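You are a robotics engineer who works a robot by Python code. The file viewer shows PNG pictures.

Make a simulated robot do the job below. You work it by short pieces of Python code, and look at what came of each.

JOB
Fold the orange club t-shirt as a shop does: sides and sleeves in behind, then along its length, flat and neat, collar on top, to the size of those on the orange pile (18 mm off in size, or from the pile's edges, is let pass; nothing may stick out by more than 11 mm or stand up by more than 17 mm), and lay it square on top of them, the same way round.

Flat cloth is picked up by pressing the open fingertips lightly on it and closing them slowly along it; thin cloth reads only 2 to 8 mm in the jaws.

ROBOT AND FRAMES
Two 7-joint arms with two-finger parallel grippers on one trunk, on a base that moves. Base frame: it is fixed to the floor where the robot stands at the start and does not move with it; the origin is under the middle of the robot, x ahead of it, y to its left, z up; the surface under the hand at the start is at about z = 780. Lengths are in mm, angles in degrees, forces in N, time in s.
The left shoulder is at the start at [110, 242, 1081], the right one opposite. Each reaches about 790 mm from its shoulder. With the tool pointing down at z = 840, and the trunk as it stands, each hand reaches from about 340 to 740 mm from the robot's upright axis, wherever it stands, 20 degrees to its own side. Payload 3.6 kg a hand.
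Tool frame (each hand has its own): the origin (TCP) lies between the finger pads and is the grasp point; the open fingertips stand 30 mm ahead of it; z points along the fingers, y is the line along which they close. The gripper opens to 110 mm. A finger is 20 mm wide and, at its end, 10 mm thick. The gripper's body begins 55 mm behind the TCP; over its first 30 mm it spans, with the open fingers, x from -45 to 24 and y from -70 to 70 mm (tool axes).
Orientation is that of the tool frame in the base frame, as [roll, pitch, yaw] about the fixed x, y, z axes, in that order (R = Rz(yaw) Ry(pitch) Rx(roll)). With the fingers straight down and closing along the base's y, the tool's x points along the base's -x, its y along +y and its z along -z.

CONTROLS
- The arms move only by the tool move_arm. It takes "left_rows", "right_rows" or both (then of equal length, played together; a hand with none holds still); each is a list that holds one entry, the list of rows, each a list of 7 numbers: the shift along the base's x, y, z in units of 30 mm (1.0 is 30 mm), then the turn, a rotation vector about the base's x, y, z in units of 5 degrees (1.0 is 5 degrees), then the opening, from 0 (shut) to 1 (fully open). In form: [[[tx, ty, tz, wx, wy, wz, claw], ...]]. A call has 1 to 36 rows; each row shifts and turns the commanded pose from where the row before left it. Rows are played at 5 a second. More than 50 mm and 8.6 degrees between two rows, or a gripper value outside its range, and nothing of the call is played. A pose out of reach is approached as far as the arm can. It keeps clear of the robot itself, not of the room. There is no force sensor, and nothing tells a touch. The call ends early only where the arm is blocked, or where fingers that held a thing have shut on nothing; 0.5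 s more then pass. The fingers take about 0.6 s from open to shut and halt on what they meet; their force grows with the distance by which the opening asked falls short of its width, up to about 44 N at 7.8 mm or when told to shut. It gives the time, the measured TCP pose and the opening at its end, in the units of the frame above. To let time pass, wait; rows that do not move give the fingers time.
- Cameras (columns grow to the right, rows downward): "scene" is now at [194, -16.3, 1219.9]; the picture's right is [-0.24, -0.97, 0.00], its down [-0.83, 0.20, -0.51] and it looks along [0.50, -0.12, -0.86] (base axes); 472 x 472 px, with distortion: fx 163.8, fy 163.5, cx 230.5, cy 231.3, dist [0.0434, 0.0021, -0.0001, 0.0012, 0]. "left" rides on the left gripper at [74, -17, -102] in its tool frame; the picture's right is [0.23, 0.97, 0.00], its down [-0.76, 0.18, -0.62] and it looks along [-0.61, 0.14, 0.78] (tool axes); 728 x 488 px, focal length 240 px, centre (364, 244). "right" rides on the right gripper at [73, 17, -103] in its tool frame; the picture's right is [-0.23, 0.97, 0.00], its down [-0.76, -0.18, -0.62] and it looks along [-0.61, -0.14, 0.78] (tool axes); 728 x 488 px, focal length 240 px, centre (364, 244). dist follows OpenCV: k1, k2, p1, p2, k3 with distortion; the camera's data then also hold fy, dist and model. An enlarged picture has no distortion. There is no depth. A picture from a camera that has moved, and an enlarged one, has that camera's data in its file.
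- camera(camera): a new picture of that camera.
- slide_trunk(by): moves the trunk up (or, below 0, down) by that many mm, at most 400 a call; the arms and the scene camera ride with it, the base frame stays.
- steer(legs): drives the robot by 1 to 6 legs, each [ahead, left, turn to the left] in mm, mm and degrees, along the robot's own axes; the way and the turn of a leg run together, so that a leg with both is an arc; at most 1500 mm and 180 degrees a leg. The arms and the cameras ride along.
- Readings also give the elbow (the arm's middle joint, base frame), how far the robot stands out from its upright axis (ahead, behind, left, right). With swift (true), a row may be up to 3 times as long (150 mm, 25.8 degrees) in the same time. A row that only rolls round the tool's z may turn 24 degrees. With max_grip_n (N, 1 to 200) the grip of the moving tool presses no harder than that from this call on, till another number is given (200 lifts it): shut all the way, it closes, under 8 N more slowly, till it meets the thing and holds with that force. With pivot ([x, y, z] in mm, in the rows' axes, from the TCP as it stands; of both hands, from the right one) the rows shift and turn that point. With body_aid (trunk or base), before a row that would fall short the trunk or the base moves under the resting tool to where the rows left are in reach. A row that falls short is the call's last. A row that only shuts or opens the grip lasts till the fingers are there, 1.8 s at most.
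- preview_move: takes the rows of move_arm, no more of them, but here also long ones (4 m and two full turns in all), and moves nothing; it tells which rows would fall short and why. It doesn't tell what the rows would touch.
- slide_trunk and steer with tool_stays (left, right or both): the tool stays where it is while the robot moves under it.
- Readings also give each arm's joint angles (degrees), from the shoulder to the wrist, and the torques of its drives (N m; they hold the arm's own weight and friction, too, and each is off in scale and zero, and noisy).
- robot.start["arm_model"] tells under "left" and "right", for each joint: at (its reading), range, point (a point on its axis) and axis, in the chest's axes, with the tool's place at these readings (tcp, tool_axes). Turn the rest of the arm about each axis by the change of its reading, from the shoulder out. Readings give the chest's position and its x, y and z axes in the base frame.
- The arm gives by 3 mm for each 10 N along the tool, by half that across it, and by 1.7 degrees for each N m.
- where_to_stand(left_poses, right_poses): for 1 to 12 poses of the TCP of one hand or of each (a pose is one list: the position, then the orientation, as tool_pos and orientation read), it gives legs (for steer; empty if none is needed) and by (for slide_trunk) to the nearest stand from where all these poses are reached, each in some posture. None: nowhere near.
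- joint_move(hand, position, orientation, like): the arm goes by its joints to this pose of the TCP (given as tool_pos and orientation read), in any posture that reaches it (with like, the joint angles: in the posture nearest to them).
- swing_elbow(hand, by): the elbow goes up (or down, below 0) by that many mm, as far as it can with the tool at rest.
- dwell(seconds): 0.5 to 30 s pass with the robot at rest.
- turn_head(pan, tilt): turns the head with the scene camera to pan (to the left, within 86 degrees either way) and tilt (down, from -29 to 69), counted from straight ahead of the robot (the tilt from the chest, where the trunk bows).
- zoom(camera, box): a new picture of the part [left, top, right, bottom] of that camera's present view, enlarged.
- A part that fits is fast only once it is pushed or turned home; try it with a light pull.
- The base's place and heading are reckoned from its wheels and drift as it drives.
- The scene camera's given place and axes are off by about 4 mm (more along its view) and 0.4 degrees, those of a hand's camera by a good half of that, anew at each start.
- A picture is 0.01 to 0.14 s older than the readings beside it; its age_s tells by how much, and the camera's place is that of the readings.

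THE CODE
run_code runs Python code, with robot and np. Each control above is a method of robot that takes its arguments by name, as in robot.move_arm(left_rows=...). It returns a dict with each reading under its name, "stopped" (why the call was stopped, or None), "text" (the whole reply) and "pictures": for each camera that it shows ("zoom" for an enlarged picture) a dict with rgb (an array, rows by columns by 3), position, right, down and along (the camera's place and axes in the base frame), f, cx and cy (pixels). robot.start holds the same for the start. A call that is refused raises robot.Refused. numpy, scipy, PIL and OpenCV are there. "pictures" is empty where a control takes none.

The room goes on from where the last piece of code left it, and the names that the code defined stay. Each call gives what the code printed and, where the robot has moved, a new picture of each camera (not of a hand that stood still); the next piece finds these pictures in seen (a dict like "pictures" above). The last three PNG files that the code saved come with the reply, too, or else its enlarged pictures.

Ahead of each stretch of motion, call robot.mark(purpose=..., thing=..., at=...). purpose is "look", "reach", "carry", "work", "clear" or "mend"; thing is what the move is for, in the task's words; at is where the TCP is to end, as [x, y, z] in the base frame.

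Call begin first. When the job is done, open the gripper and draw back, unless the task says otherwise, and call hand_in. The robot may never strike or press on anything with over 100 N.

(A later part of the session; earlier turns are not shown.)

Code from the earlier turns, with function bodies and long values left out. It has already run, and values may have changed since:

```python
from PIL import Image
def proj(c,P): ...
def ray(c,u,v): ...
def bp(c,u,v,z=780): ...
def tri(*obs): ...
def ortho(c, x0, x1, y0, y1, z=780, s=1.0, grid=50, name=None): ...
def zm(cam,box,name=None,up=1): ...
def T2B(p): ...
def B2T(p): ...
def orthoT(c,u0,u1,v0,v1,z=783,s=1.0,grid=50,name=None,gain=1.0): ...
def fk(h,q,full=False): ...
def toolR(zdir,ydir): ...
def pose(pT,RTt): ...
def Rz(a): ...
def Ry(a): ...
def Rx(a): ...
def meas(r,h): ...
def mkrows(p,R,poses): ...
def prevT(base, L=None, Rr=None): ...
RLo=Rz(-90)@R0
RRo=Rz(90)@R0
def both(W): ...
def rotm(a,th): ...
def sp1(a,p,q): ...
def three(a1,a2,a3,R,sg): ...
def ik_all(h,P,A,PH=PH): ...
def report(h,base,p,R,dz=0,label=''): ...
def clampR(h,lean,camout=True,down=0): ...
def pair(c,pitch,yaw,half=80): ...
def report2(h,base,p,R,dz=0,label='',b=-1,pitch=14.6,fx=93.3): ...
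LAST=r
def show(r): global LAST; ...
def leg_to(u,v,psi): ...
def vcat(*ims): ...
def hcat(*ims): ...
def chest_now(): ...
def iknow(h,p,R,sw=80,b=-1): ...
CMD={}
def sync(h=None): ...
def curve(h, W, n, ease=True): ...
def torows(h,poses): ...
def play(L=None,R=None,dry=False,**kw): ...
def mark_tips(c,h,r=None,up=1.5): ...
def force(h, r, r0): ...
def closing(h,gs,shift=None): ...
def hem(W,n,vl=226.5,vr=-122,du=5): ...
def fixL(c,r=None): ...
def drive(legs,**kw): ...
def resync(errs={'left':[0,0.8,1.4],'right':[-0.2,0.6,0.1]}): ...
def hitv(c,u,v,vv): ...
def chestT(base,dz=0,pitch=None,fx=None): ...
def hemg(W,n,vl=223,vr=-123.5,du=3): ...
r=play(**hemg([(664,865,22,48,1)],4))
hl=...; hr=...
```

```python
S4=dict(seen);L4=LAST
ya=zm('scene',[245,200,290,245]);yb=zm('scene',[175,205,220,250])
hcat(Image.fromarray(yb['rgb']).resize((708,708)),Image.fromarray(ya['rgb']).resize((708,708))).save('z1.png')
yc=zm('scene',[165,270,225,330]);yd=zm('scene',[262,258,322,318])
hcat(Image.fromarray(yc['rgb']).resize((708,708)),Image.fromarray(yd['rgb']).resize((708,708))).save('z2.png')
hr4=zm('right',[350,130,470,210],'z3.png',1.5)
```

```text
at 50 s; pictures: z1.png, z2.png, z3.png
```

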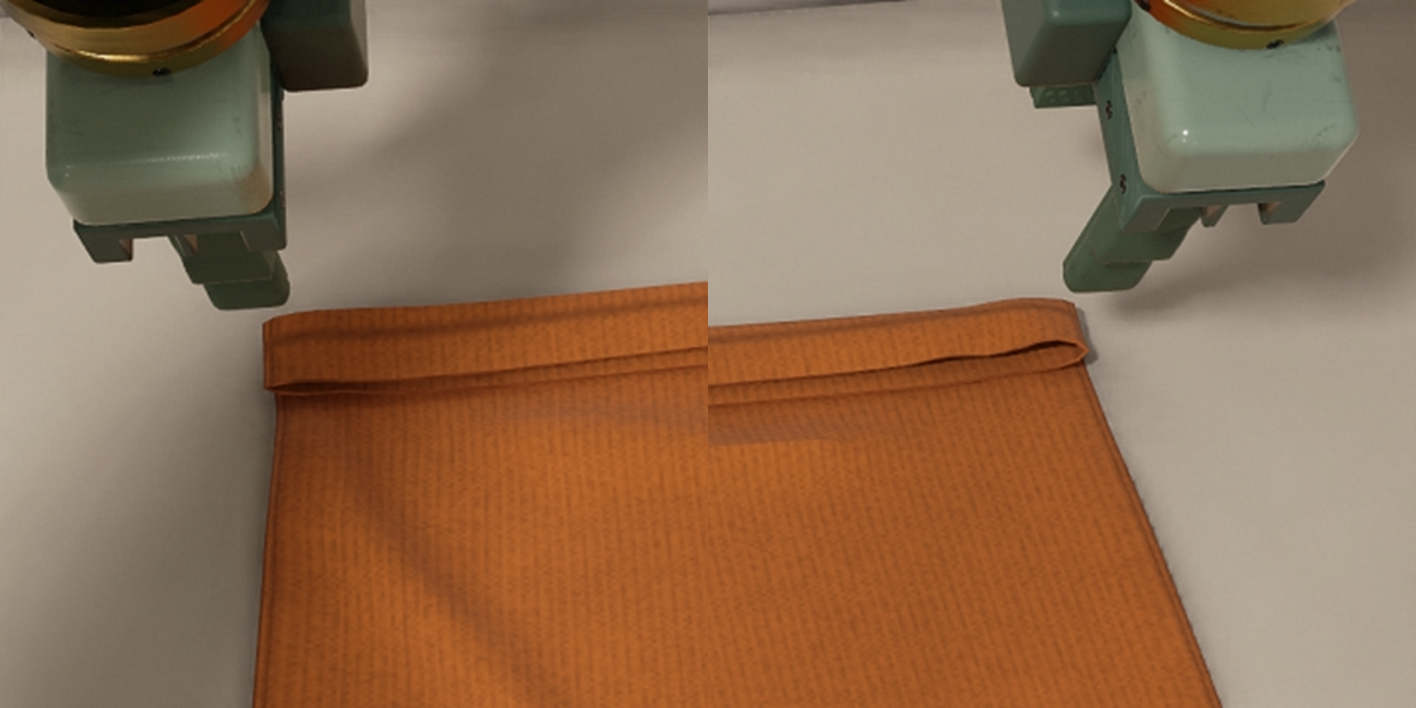

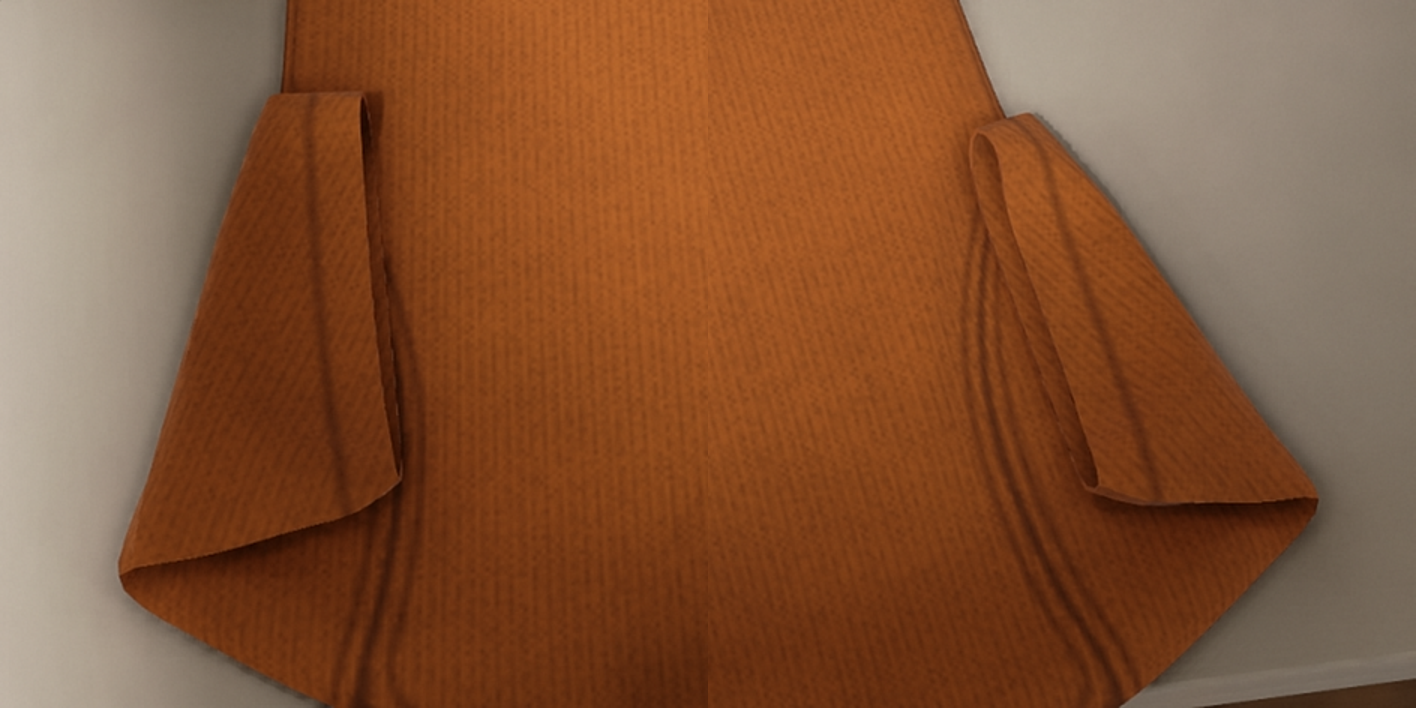

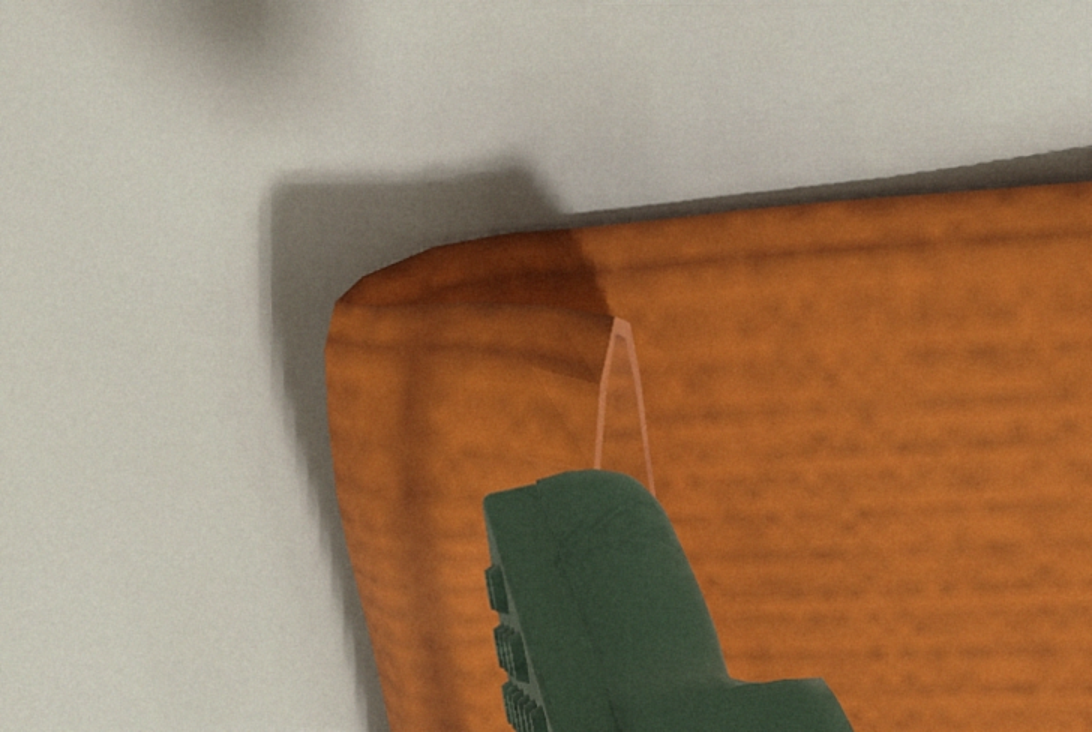

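```python
P,res=tri((hr4,622/1.5,320/1.5),(ya,378/1.5,352/1.5));print('R flap corner',B2T(P).round(1),res)
P,res=tri((fixL(hl),274,160),(yb,270/1.5,388/1.5));print('L flap corner',B2T(P).round(1),res)
print('R: seam on table',B2T(bp(hr4,900/1.5,198/1.5,781)).round(1),'fold',B2T(bp(hr4,330/1.5,330/1.5,787)).round(1),'edge',B2T(bp(hr4,622/1.5,320/1.5,794)).round(1))
print('L: fold',B2T(bp(fixL(hl),367,185,787)).round(1),'edge',B2T(bp(fixL(hl),274,160,792)).round(1))
for nm,z,px in [('sleeveL tip',yc,(400,480)),('sleeveL low',yc,(362,93)),('sleeveL fold top',yc,(120,572)),('sleeveL fold low',yc,(270,95)),('sleeveR tip',yd,(385,488)),('sleeveR low',yd,(265,140)),('sleeveR fold top',yd,(610,500))]:
    print(nm,B2T(bp(z,px[0]/1.5,px[1]/1.5,785)).round(),B2T(bp(z,px[0]/1.5,px[1]/1.5,800)).round())
for u in (655,715):
    report2('left',(35,122,-.6),[u,200,822],Ry(-18)@RLo,100);report2('right',(35,122,-.6),[u,-100,822],Ry(-18)@RRo,100)
```

```text
R flap corner [ 652.8 -127.6  795.7] [2.4 2.4]
L flap corner [645.3 228.5 797.1] [3.3 3.3]
R: seam on table [ 632.9 -131.2  781. ] fold [ 677.2 -126.8  787. ] edge [ 651.3 -128.8  794. ]
L: fold [671.3 222.3 787. ] edge [644.1 229.4 792. ]
sleeveL tip [309. 193. 785.] [305. 191. 800.]
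sleeveL low [422. 206. 785.] [414. 204. 800.]
sleeveL fold top [295. 265. 785.] [291. 261. 800.]
sleeveL fold low [425. 234. 785.] [417. 231. 800.]
sleeveR tip [ 309. -117.  785.] [ 304. -111.  800.]
sleeveR low [ 417. -119.  785.] [ 409. -113.  800.]
sleeveR fold top [ 299. -178.  785.] [ 294. -170.  800.]
 l [655 200 822] D=543 sw -9..147 [73, 13, -81, 63, 76, -84, -12] el [ 394.  401. 1055.]
 r [ 655 -100  822] D=523 sw -30..138 [72, 31, -79, 71, 80, -78, -25] el [ 361. -257. 1063.]
 l [715 200 822] D=597 sw -21..147 [78, -2, -80, 27, 81, -72, -35] el [ 403.  318. 1079.]
 r [ 715 -100  822] D=580 sw -30..141 [77, 18, -80, 43, 85, -72, -42] el [ 391. -192. 1075.]
at 50 s; pictures: none, as the robot has not moved
```

```python
robot.mark(purpose='mend',thing='turned-over hem of the orange t-shirt',at=list(T2B([722,208,822])))
r=robot.slide_trunk(by=-100,tool_stays='both');show(r)
for h in ('left','right'): print((B2T(r[h+'_tool_pos'])-CMD[h][0]).round(1))
resync({'left':[-.5,1.2,1.4],'right':[-.8,.8,.3]})
g48=48/110
r=play(L=curve('left',[([646,206,845],Ry(-16)@RLo,g48),([646,204,822],Ry(-15)@RLo,g48)],7),R=curve('right',[([652,-108,845],Ry(-16)@RRo,g48),([652,-106,823],Ry(-15)@RRo,g48)],7))
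hl=zm('left',[220,120,460,280]);hr=zm('right',[280,120,520,280])
hcat(Image.fromarray(hl['rgb']),Image.fromarray(hr['rgb'])).save('z1.png')
```

```text
t 52.0 stopped None
left T [663.6 223.5 865.9] z [ 0.38 -0.   -0.93] x [0.01 1.   0.  ] g 48.0 q [93.5, 18.6, -78.8, 71.6, 89.3, -96.3, -8.1] el [ 393.  434. 1029.]
right T [ 665.8 -122.6  865.7] z [ 0.38  0.   -0.93] x [-0.01 -1.   -0.  ] g 48.2 q [89.8, 34.9, -72.7, 76.1, 90.4, -93.3, -22.9] el [ 351. -278. 1022.]
base T [-21.5 122.6] -0.6 chest [  70.2  122.1 1087.1] pitch -14.6 out [730.0, 320.0, 390.0, 470.0]
[-0.4  0.5  1.9]
[-1.2  0.9  0.7]
t 53.9 stopped None
left T [644.9 205.2 823. ] z [ 0.26 -0.   -0.97] x [-0.  1. -0.] g 48.0 q [90.3, 14.8, -79.6, 67.0, 92.6, -97.5, -7.9] el [ 392.  413. 1012.]
right T [ 651.5 -105.2  822.8] z [ 0.26  0.   -0.97] x [ 0. -1. -0.] g 48.2 q [87.4, 31.3, -74.3, 71.9, 93.5, -95.3, -22.7] el [ 357. -260. 1007.]
base T [-21.5 122.6] -0.6 chest [  70.4  122.1 1087. ] pitch -14.6 out [720.0, 320.0, 370.0, 460.0]
 err left [-1.1  1.2  1. ] [-0.1 -0.1  0.2] tq [17.34, -0.13, 6.78, 2.23, -0.23, -0.05, 0.01]
 err right [-0.5  0.8 -0.2] [ 0.1 -0.1  0.1] tq [18.02, 1.63, 6.48, 2.01, -0.08, 0.08, 0.03]
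at 54 s; pictures: scene, right, left, z1.png
```

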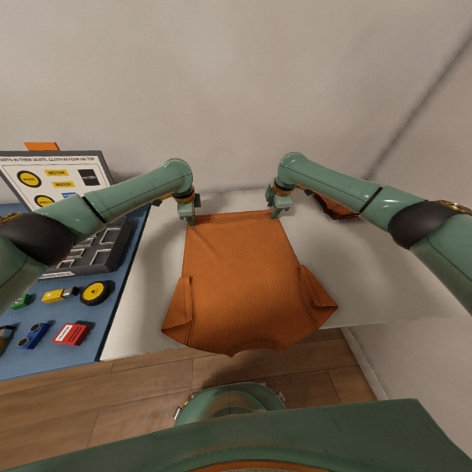

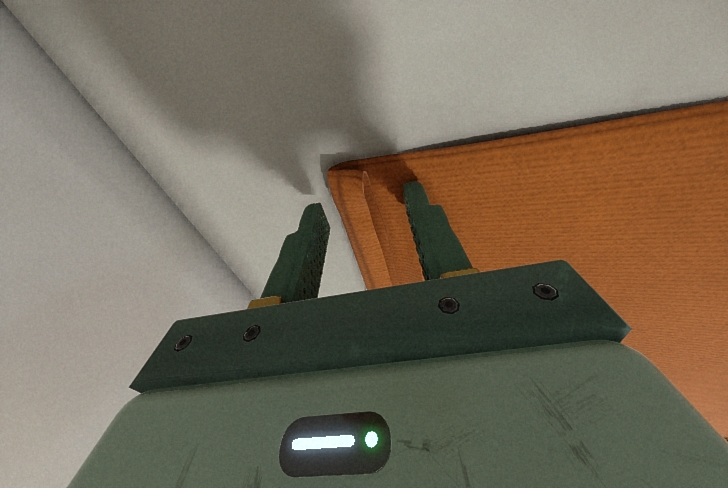

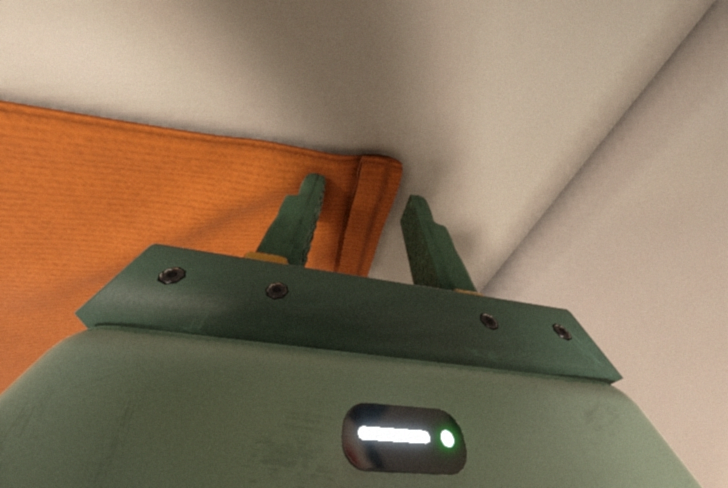

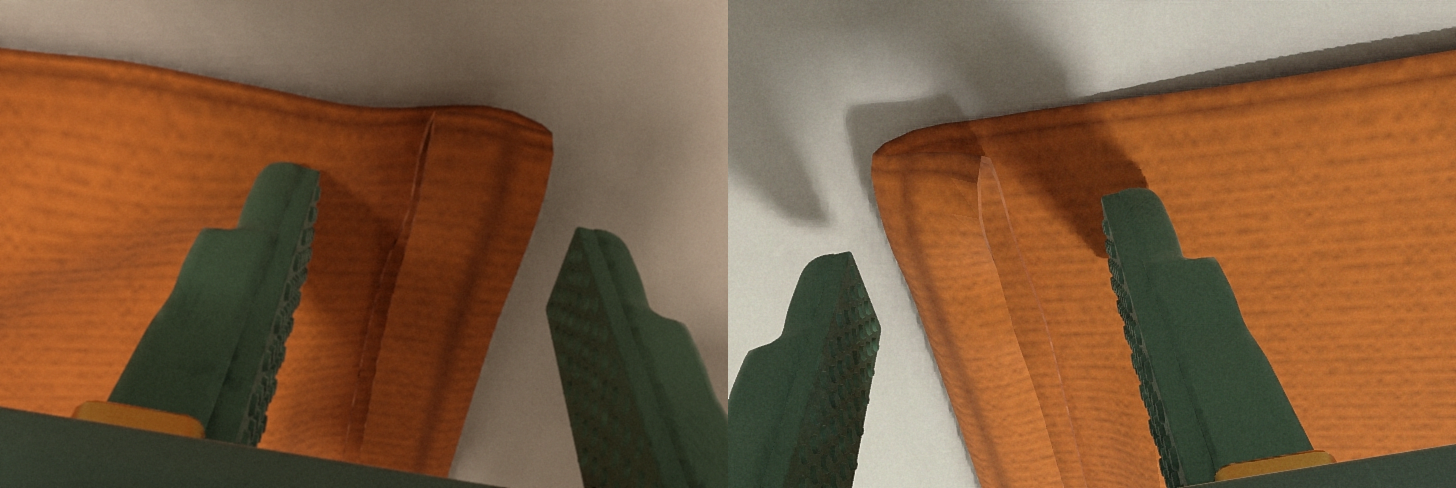

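```python
r=play(L=curve('left',[([694,207,822.5],Ry(-17)@RLo,g48)],7),R=curve('right',[([700,-109,823],Ry(-17)@RRo,g48)],7))
hl=zm('left',[220,120,460,280]);hr=zm('right',[280,120,520,280])
hcat(Image.fromarray(hl['rgb']),Image.fromarray(hr['rgb'])).save('z1.png')
ys=zm('scene',[165,170,305,310],'z2.png',2)
```

```text
t 55.7 stopped None
left T [693.5 208.3 824.4] z [ 0.29 -0.   -0.96] x [-0.  1. -0.] g 48.0 q [91.5, 7.1, -77.0, 47.5, 89.0, -91.1, -21.7] el [ 398.  371. 1018.]
right T [ 699.3 -107.7  823.2] z [ 0.29 -0.   -0.96] x [ 0. -1.  0.] g 48.2 q [89.1, 22.7, -72.2, 53.3, 90.3, -90.4, -34.8] el [ 375. -217. 1012.]
base T [-21.5 122.6] -0.6 chest [  70.4  122.3 1087. ] pitch -14.6 out [760.0, 320.0, 330.0, 410.0]
 err left [-0.5  1.3  1.9] [-0.2  0.1  0.2] tq [17.23, -0.51, 5.14, 2.3, -0.35, 0.1, 0.04]
 err right [-0.7  1.3  0.2] [-0.2  0.2  0.2] tq [18.68, 1.43, 5.13, 2.23, -0.17, 0.23, 0.05]
at 56 s; pictures: scene, right, left, z1.png, z2.png
```

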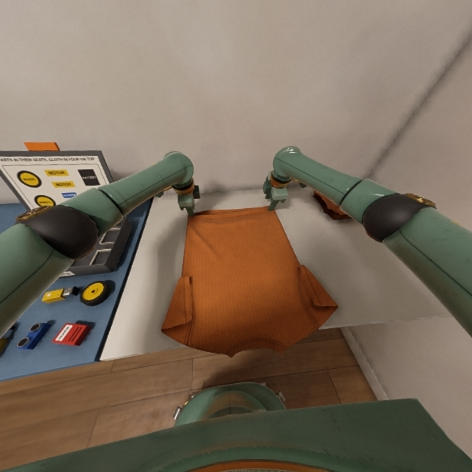

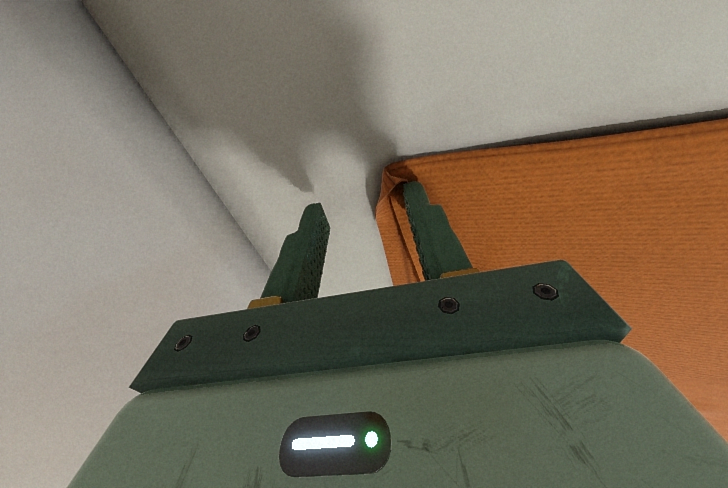

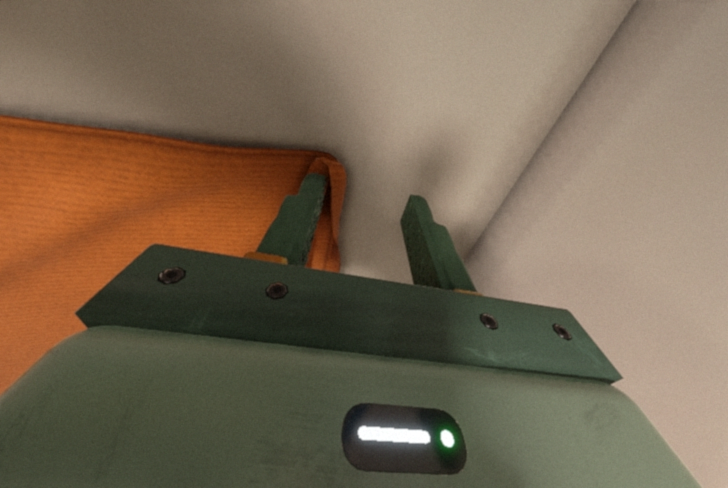

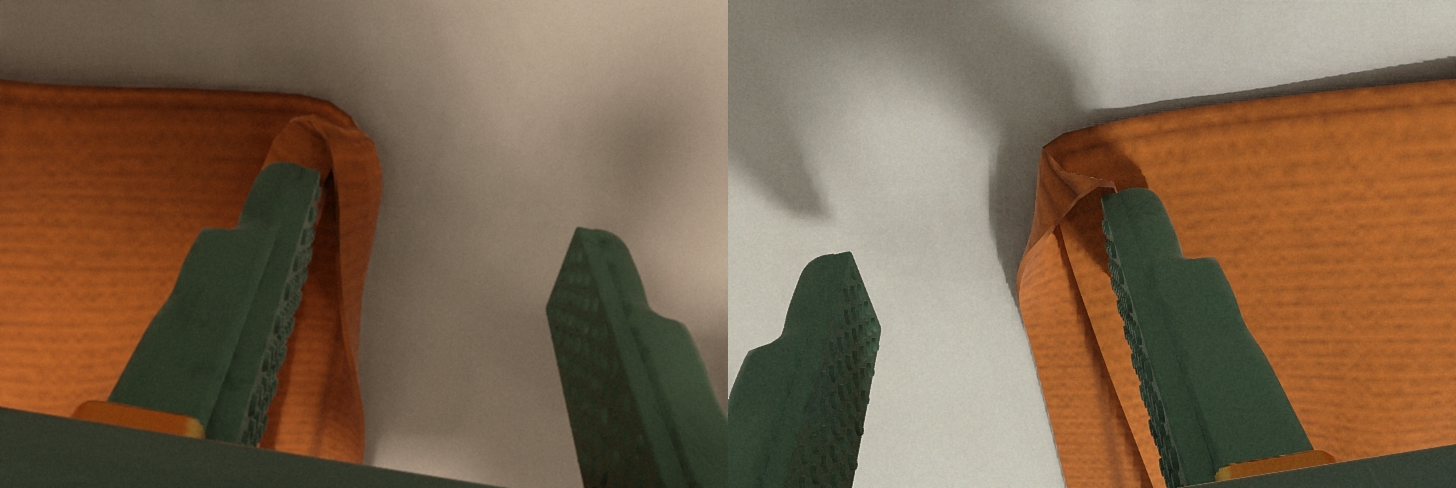

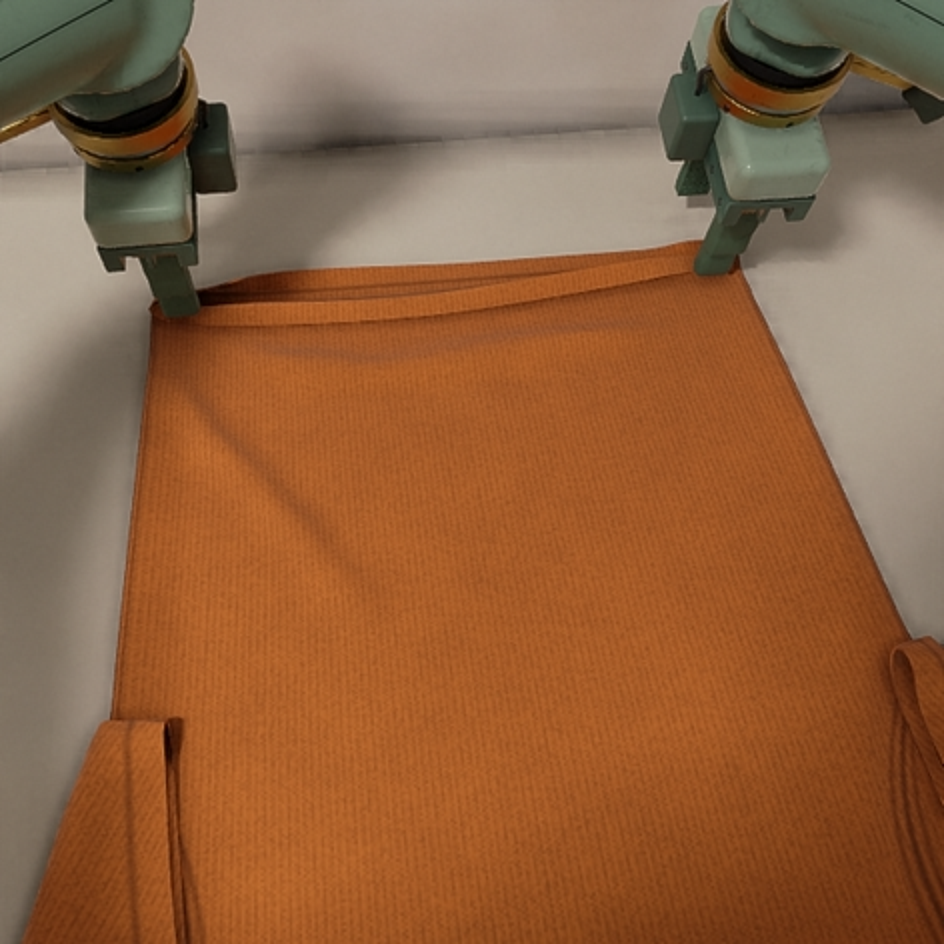

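```python
r=play(L=curve('left',[([702,208,820.5],Ry(-18)@RLo,g48),([730,210,821],Ry(-22)@RLo,g48)],7),R=curve('right',[([708,-110,820.5],Ry(-18)@RRo,g48),([736,-112,821],Ry(-22)@RRo,g48)],7))
hl=zm('left',[220,120,460,280]);hr=zm('right',[280,120,520,280])
hcat(Image.fromarray(hl['rgb']),Image.fromarray(hr['rgb'])).save('z1.png')
ys=zm('scene',[165,170,305,310],'z2.png',2)
```

```text
t 57.8 stopped None
left T [729.5 211.6 822.1] z [ 0.38  0.   -0.93] x [-0.  1.  0.] g 48.0 q [92.4, 0.8, -76.4, 32.6, 83.0, -80.8, -32.7] el [ 398.  337. 1023.]
right T [ 735.7 -110.6  822.1] z [ 0.37 -0.   -0.93] x [ 0. -1.  0.] g 48.2 q [90.2, 16.5, -70.8, 39.5, 85.0, -81.1, -45.2] el [ 386. -185. 1016.]
base T [-21.5 122.6] -0.6 chest [  70.1  122.4 1087. ] pitch -14.6 out [800.0, 320.0, 300.0, 380.0]
 err left [-0.5  1.6  1.1] [ 0.  -0.1  0.2] tq [18.12, -0.86, 3.68, 2.19, -0.33, 0.18, -0.01]
 err right [-0.3  1.4  1.1] [-0.1  0.4  0.2] tq [18.63, 1.18, 3.75, 2.15, -0.2, 0.36, 0.04]
at 58 s; pictures: scene, right, left, z1.png, z2.png
```

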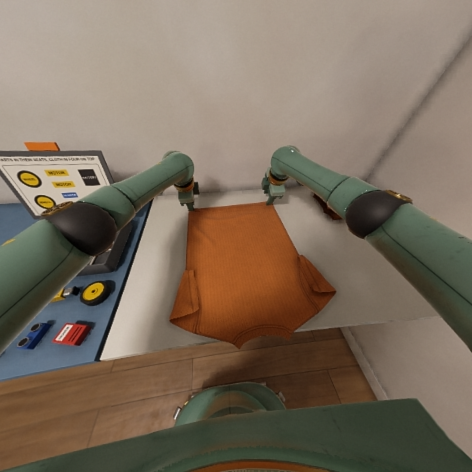

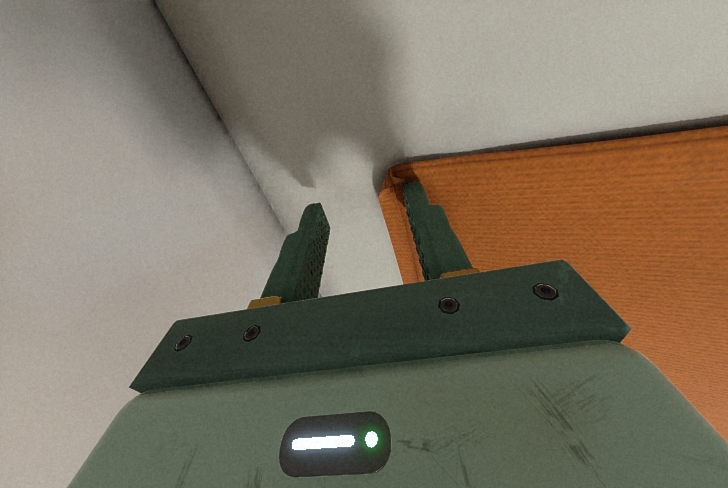

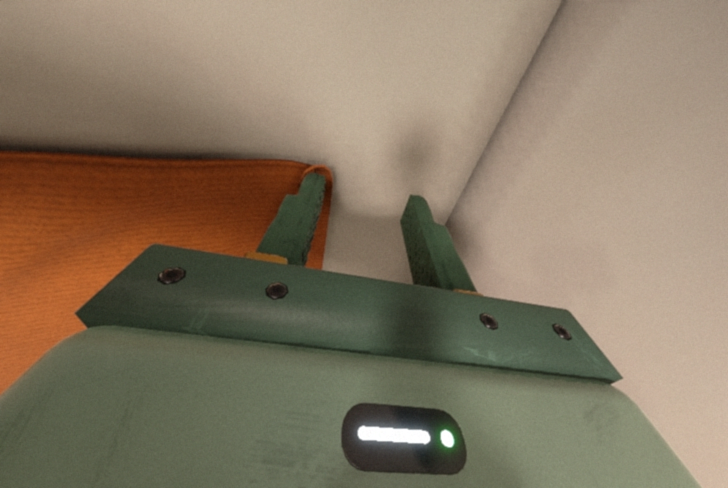

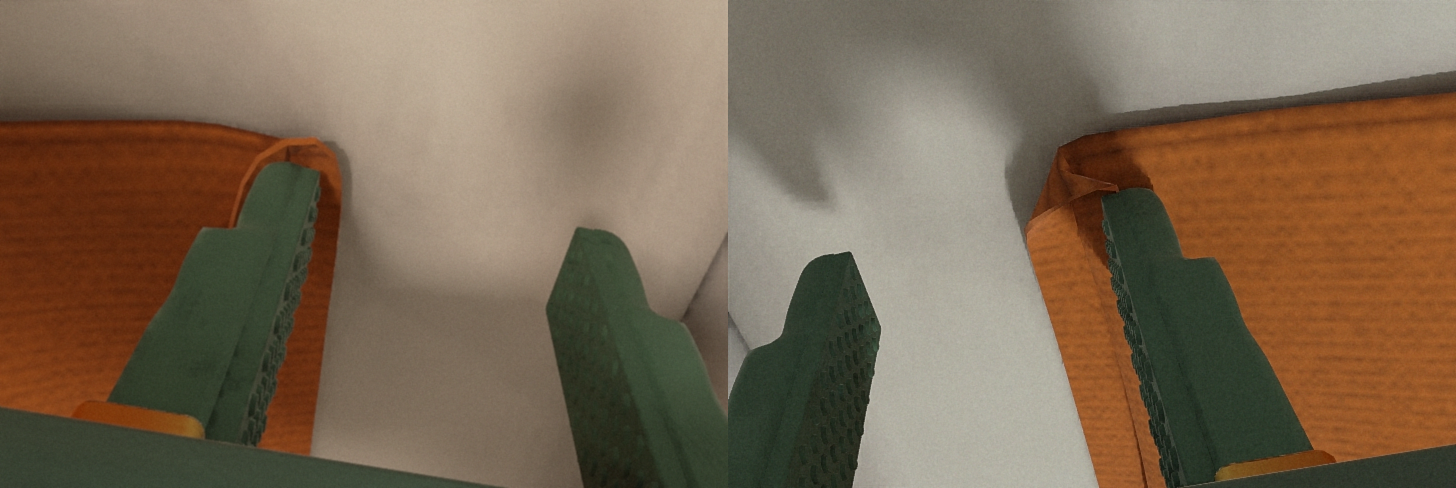

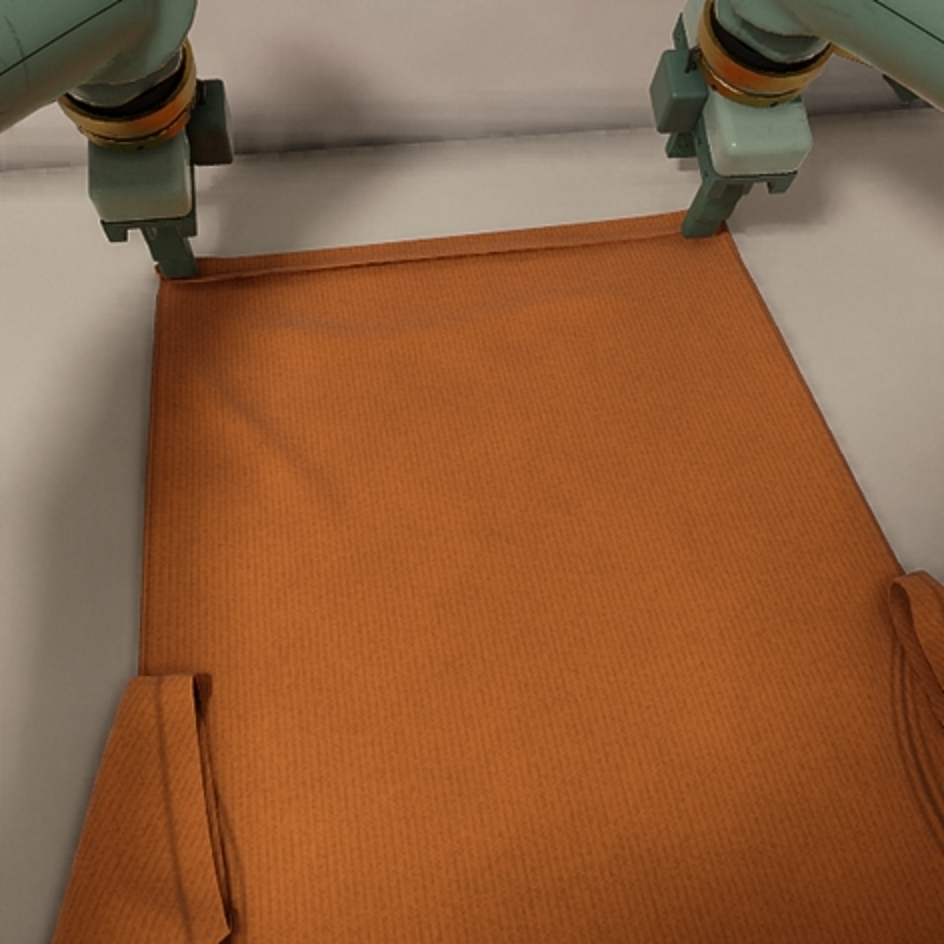

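```python
r=play(L=curve('left',[([724,209,840],Ry(-22)@RLo,g48),([705,208,875],Ry(-18)@RLo,g48)],6),R=curve('right',[([732,-111,840],Ry(-22)@RRo,g48),([712,-108,875],Ry(-18)@RRo,g48)],6))
hl=zm('left',[260,100,470,240]);hr=zm('right',[270,100,480,240])
hcat(Image.fromarray(hl['rgb']),Image.fromarray(hr['rgb'])).save('z1.png')
ys=zm('scene',[170,165,300,295],'z2.png',2)
ys2=zm('scene',[140,160,360,380]);orthoT(ys2,150,800,-280,380,z=783,s=1.5,name='o1.png',gain=1.2)
```

```text
t 59.8 stopped None
left T [704.4 209.6 876.1] z [ 0.31 -0.01 -0.95] x [-0.    1.   -0.01] g 48.0 q [95.6, 6.4, -73.6, 46.3, 91.0, -96.4, -21.6] el [ 402.  368. 1042.]
right T [ 711.8 -107.7  875.1] z [ 0.31 -0.   -0.95] x [ 0. -1.  0.] g 48.2 q [93.5, 21.2, -69.4, 51.0, 92.5, -96.0, -34.4] el [ 383. -210. 1035.]
base T [-21.5 122.6] -0.6 chest [  70.4  122.2 1087. ] pitch -14.6 out [780.0, 320.0, 320.0, 400.0]
 err left [-0.6  1.6  1.1] [-0.4 -0.1  0.2] tq [18.27, -1.2, 5.28, 1.93, -0.2, 0.03, -0.07]
 err right [-0.2  0.3  0.1] [-0.2  0.1  0.1] tq [19.93, 0.12, 5.17, 1.95, -0.09, 0.11, -0.03]
at 60 s; pictures: scene, right, left, z1.png, z2.png, o1.png
```

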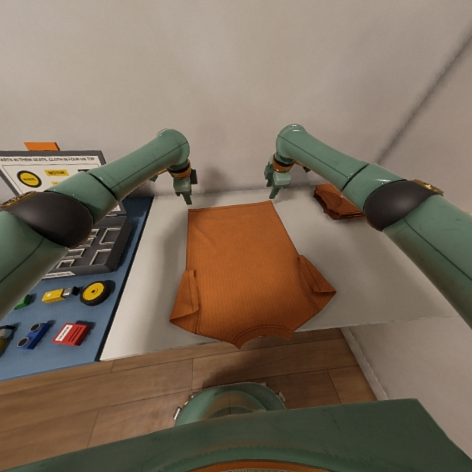

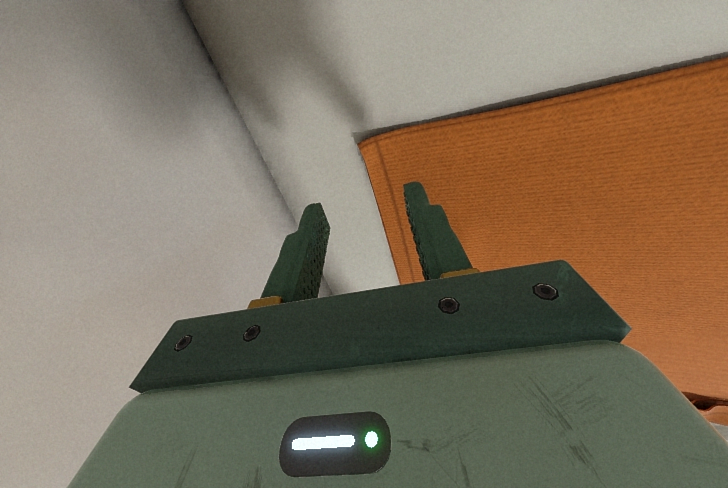

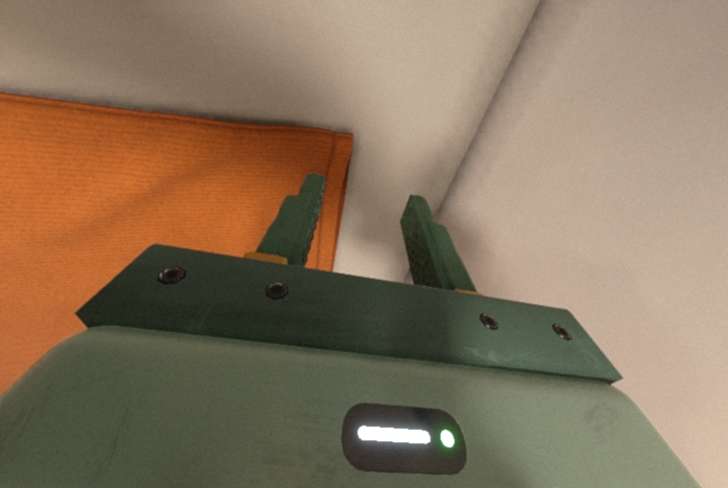

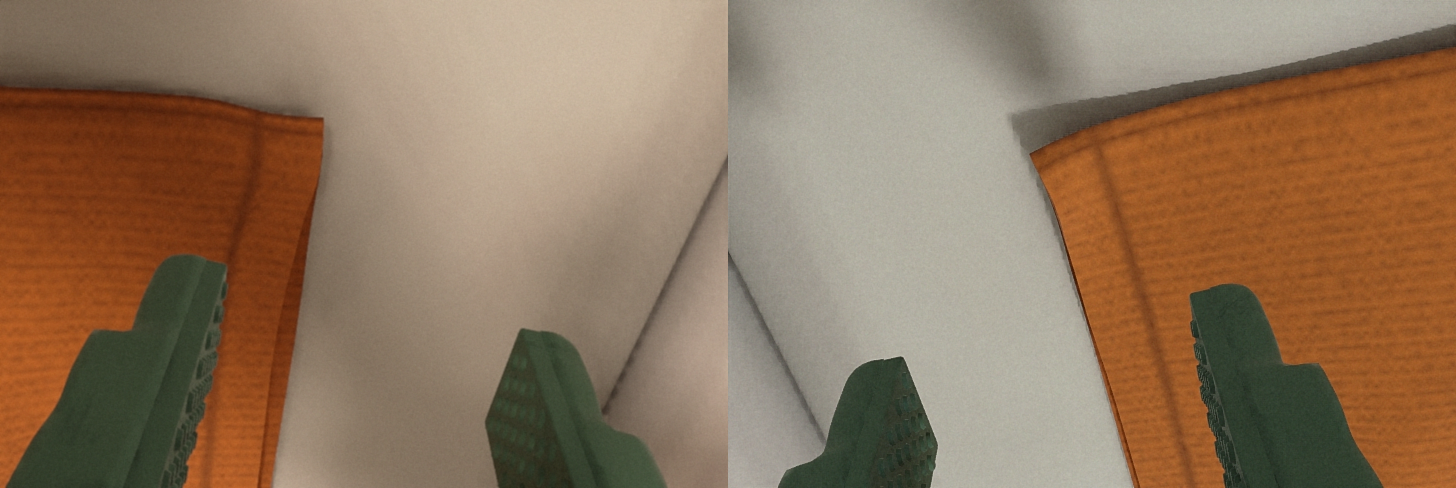

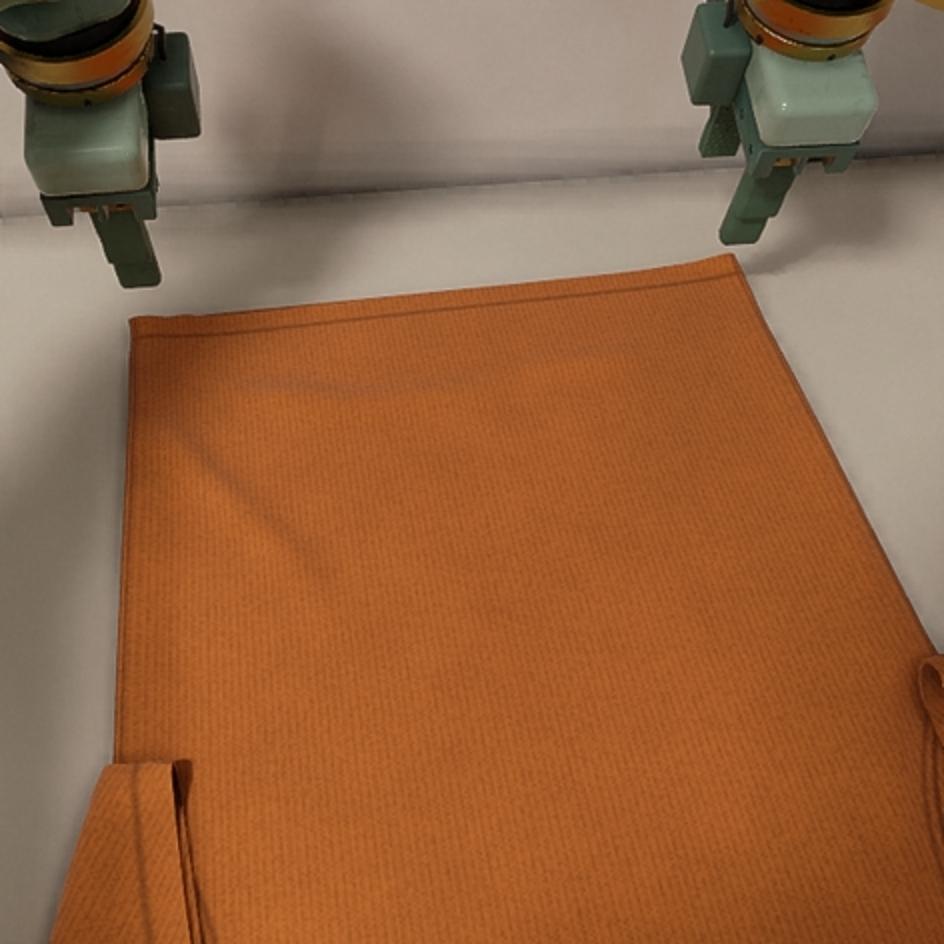

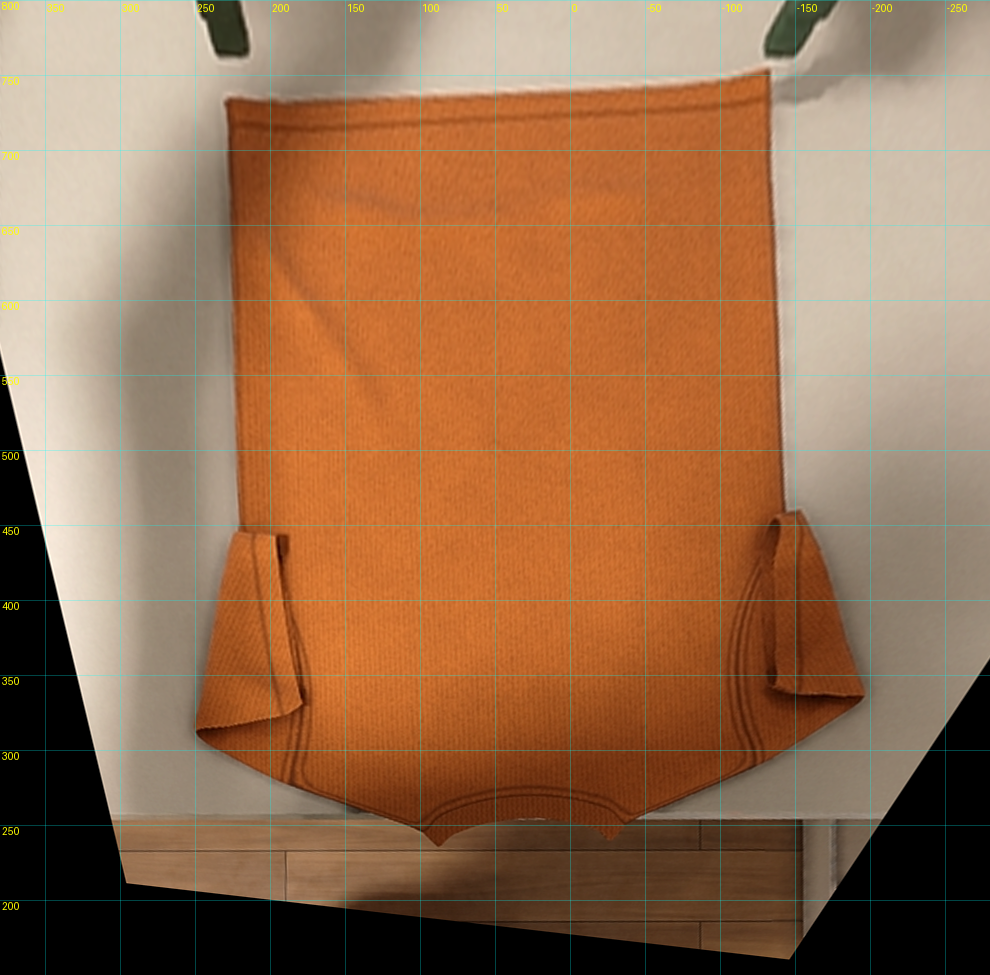

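```python
g30=30/110
robot.mark(purpose='mend',thing='turned-in sleeve ends of the orange t-shirt',at=list(T2B([380,300,813])))
r=play(L=curve('left',[([500,175,875],Ry(-5)@RLo,g30),([375,158,850],RLo,g30),([355,158,826],RLo,g30)],14),R=curve('right',[([510,-108,875],Ry(-5)@RRo,g30),([385,-110,850],RRo,g30),([365,-110,826],RRo,g30)],14))
if r:
    hl=zm('left',[200,30,560,270]);hr=zm('right',[180,30,540,270])
    hcat(Image.fromarray(hl['rgb']),Image.fromarray(hr['rgb'])).save('z1.png')
```

```text
t 63.2 stopped None
left T [353.9 158.9 827.6] z [ 0.  0. -1.] x [-0.01  1.    0.  ] g 29.0 q [94.8, 21.1, -93.5, 123.2, 112.9, -108.3, 48.0] el [ 389.  446. 1028.]
right T [ 364.3 -109.2  825.8] z [ 0.   -0.01 -1.  ] x [ 0.   -1.    0.01] g 30.2 q [86.7, 60.1, -84.8, 135.0, 111.1, -108.4, 18.6] el [ 258. -377. 1028.]
base T [-21.5 122.6] -0.6 chest [  70.5  122.2 1086.1] pitch -14.6 out [470.0, 320.0, 390.0, 560.0]
 err left [-1.1  0.9  1.6] [ 0.  -0.2  0.3] tq [11.45, -0.72, 6.68, 1.32, -0.12, 0.04, -0.07]
 err right [-0.7  0.8 -0.2] [-0.3 -0.   0.2] tq [9.84, 2.55, 5.74, 1.47, 0.04, 0.04, -0.02]
at 63 s; pictures: scene, right, left, z1.png
```

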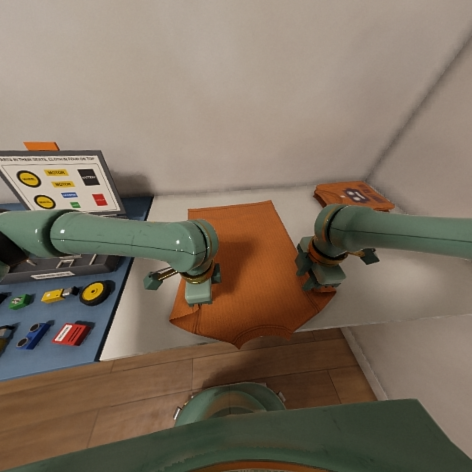

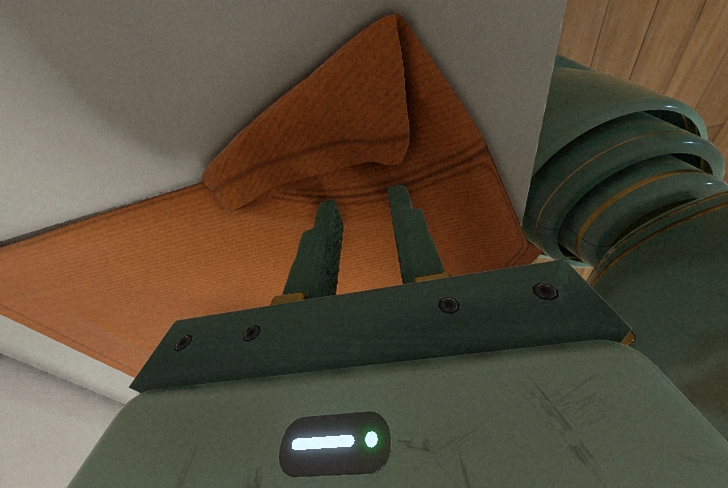

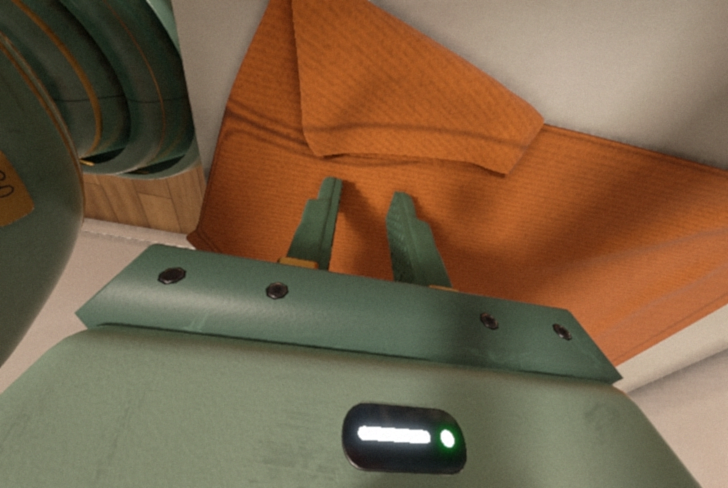

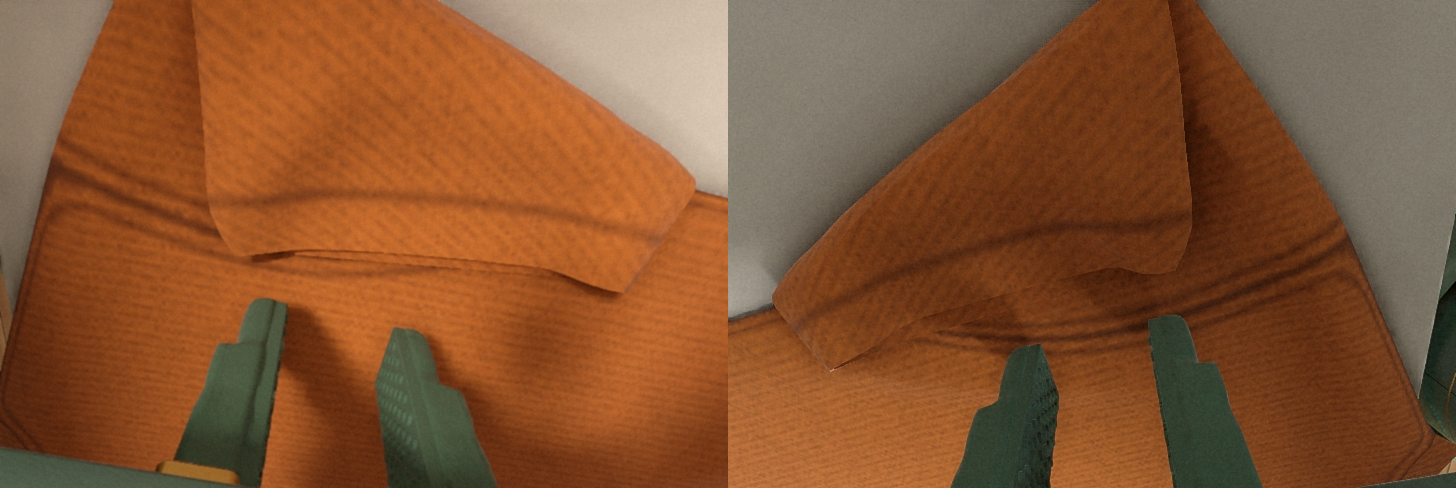

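```python
CMD['left'][2]=29/110;g29=29/110
r=play(L=curve('left',[([356,163,813],RLo,g29,3),([373,250,813],RLo,g29,12)],13),R=curve('right',[([366,-114,815],RRo,g30,3),([392,-197,815],RRo,g30,12)],13))
if r:
    hl=zm('left',[200,30,560,270]);hr=zm('right',[180,30,540,270])
    hcat(Image.fromarray(hl['rgb']),Image.fromarray(hr['rgb'])).save('z1.png')
```

```text
t 66.9 stopped None
left T [372.  251.5 814.6] z [ 0.01  0.   -1.  ] x [-0.01  1.   -0.  ] g 29.0 q [91.8, 39.9, -92.6, 129.3, 109.1, -106.6, 34.6] el [ 344.  539. 1023.]
right T [ 392.4 -196.5  815.3] z [-0.   -0.01 -1.  ] x [ 0.   -1.    0.01] g 30.2 q [82.3, 72.2, -80.4, 126.3, 109.5, -102.4, -4.7] el [ 200. -408. 1039.]
base T [-21.5 122.6] -0.6 chest [  70.4  122.2 1086.1] pitch -14.6 out [470.0, 320.0, 480.0, 600.0]
 err left [-1.   1.5  1.6] [ 0.  -0.3  0.3] tq [11.23, -0.52, 6.62, 1.79, -0.04, -0.03, 0.0]
 err right [0.4 0.5 0.3] [-0.3  0.2  0.2] tq [9.66, 3.18, 6.28, 0.96, 0.09, -0.09, 0.01]
at 67 s; pictures: scene, right, left, z1.png
```

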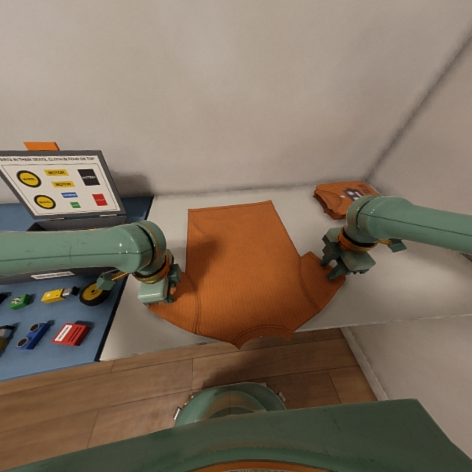

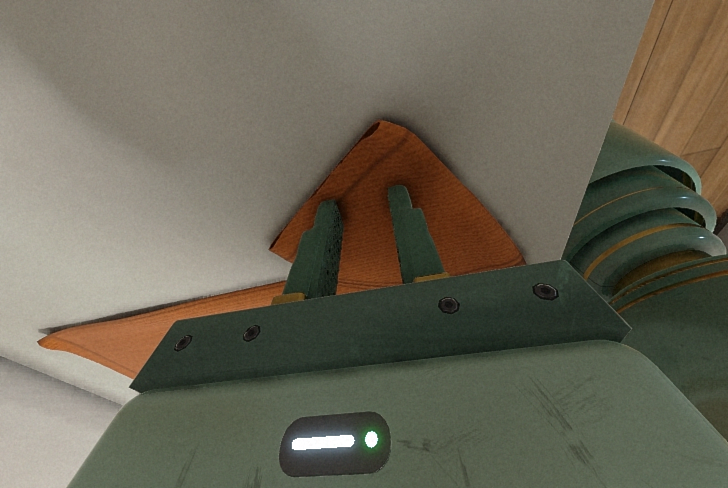

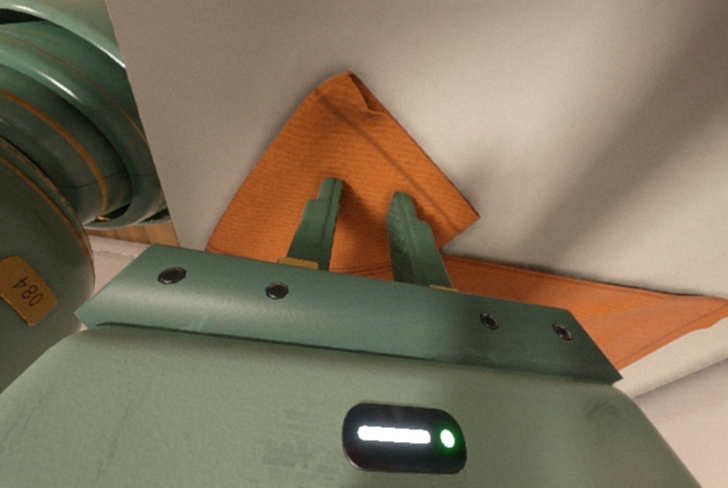

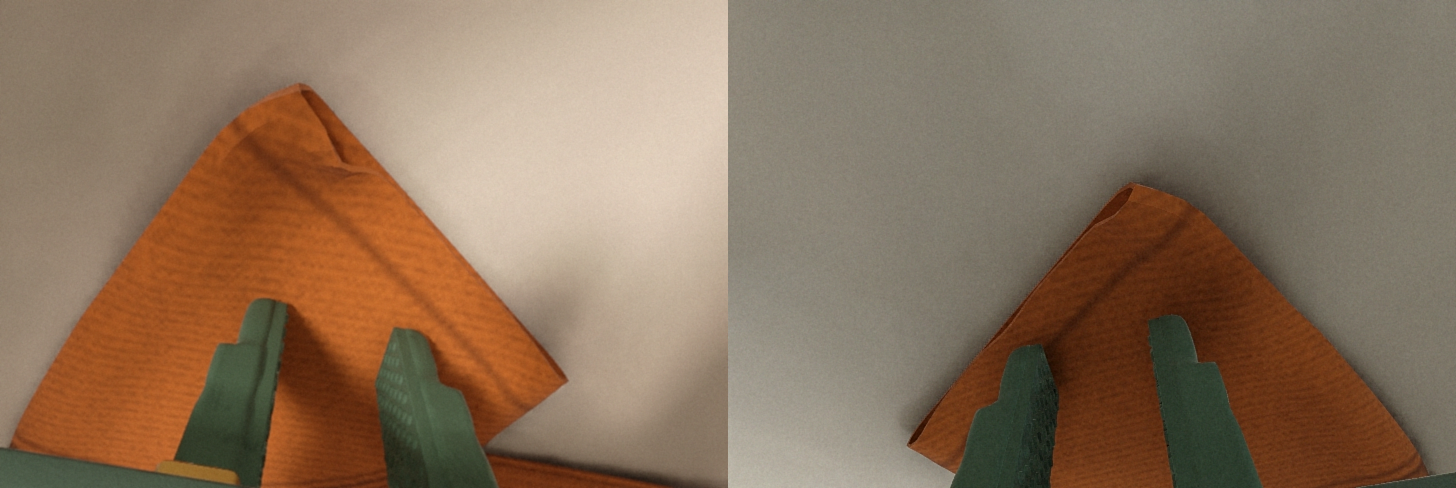

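```python
ys2=zm('scene',[135,160,365,390]);orthoT(ys2,150,800,-290,390,z=783,s=1.5,name='o1.png',gain=1.2)
r0=LAST
```

```text
at 67 s; pictures: o1.png
```

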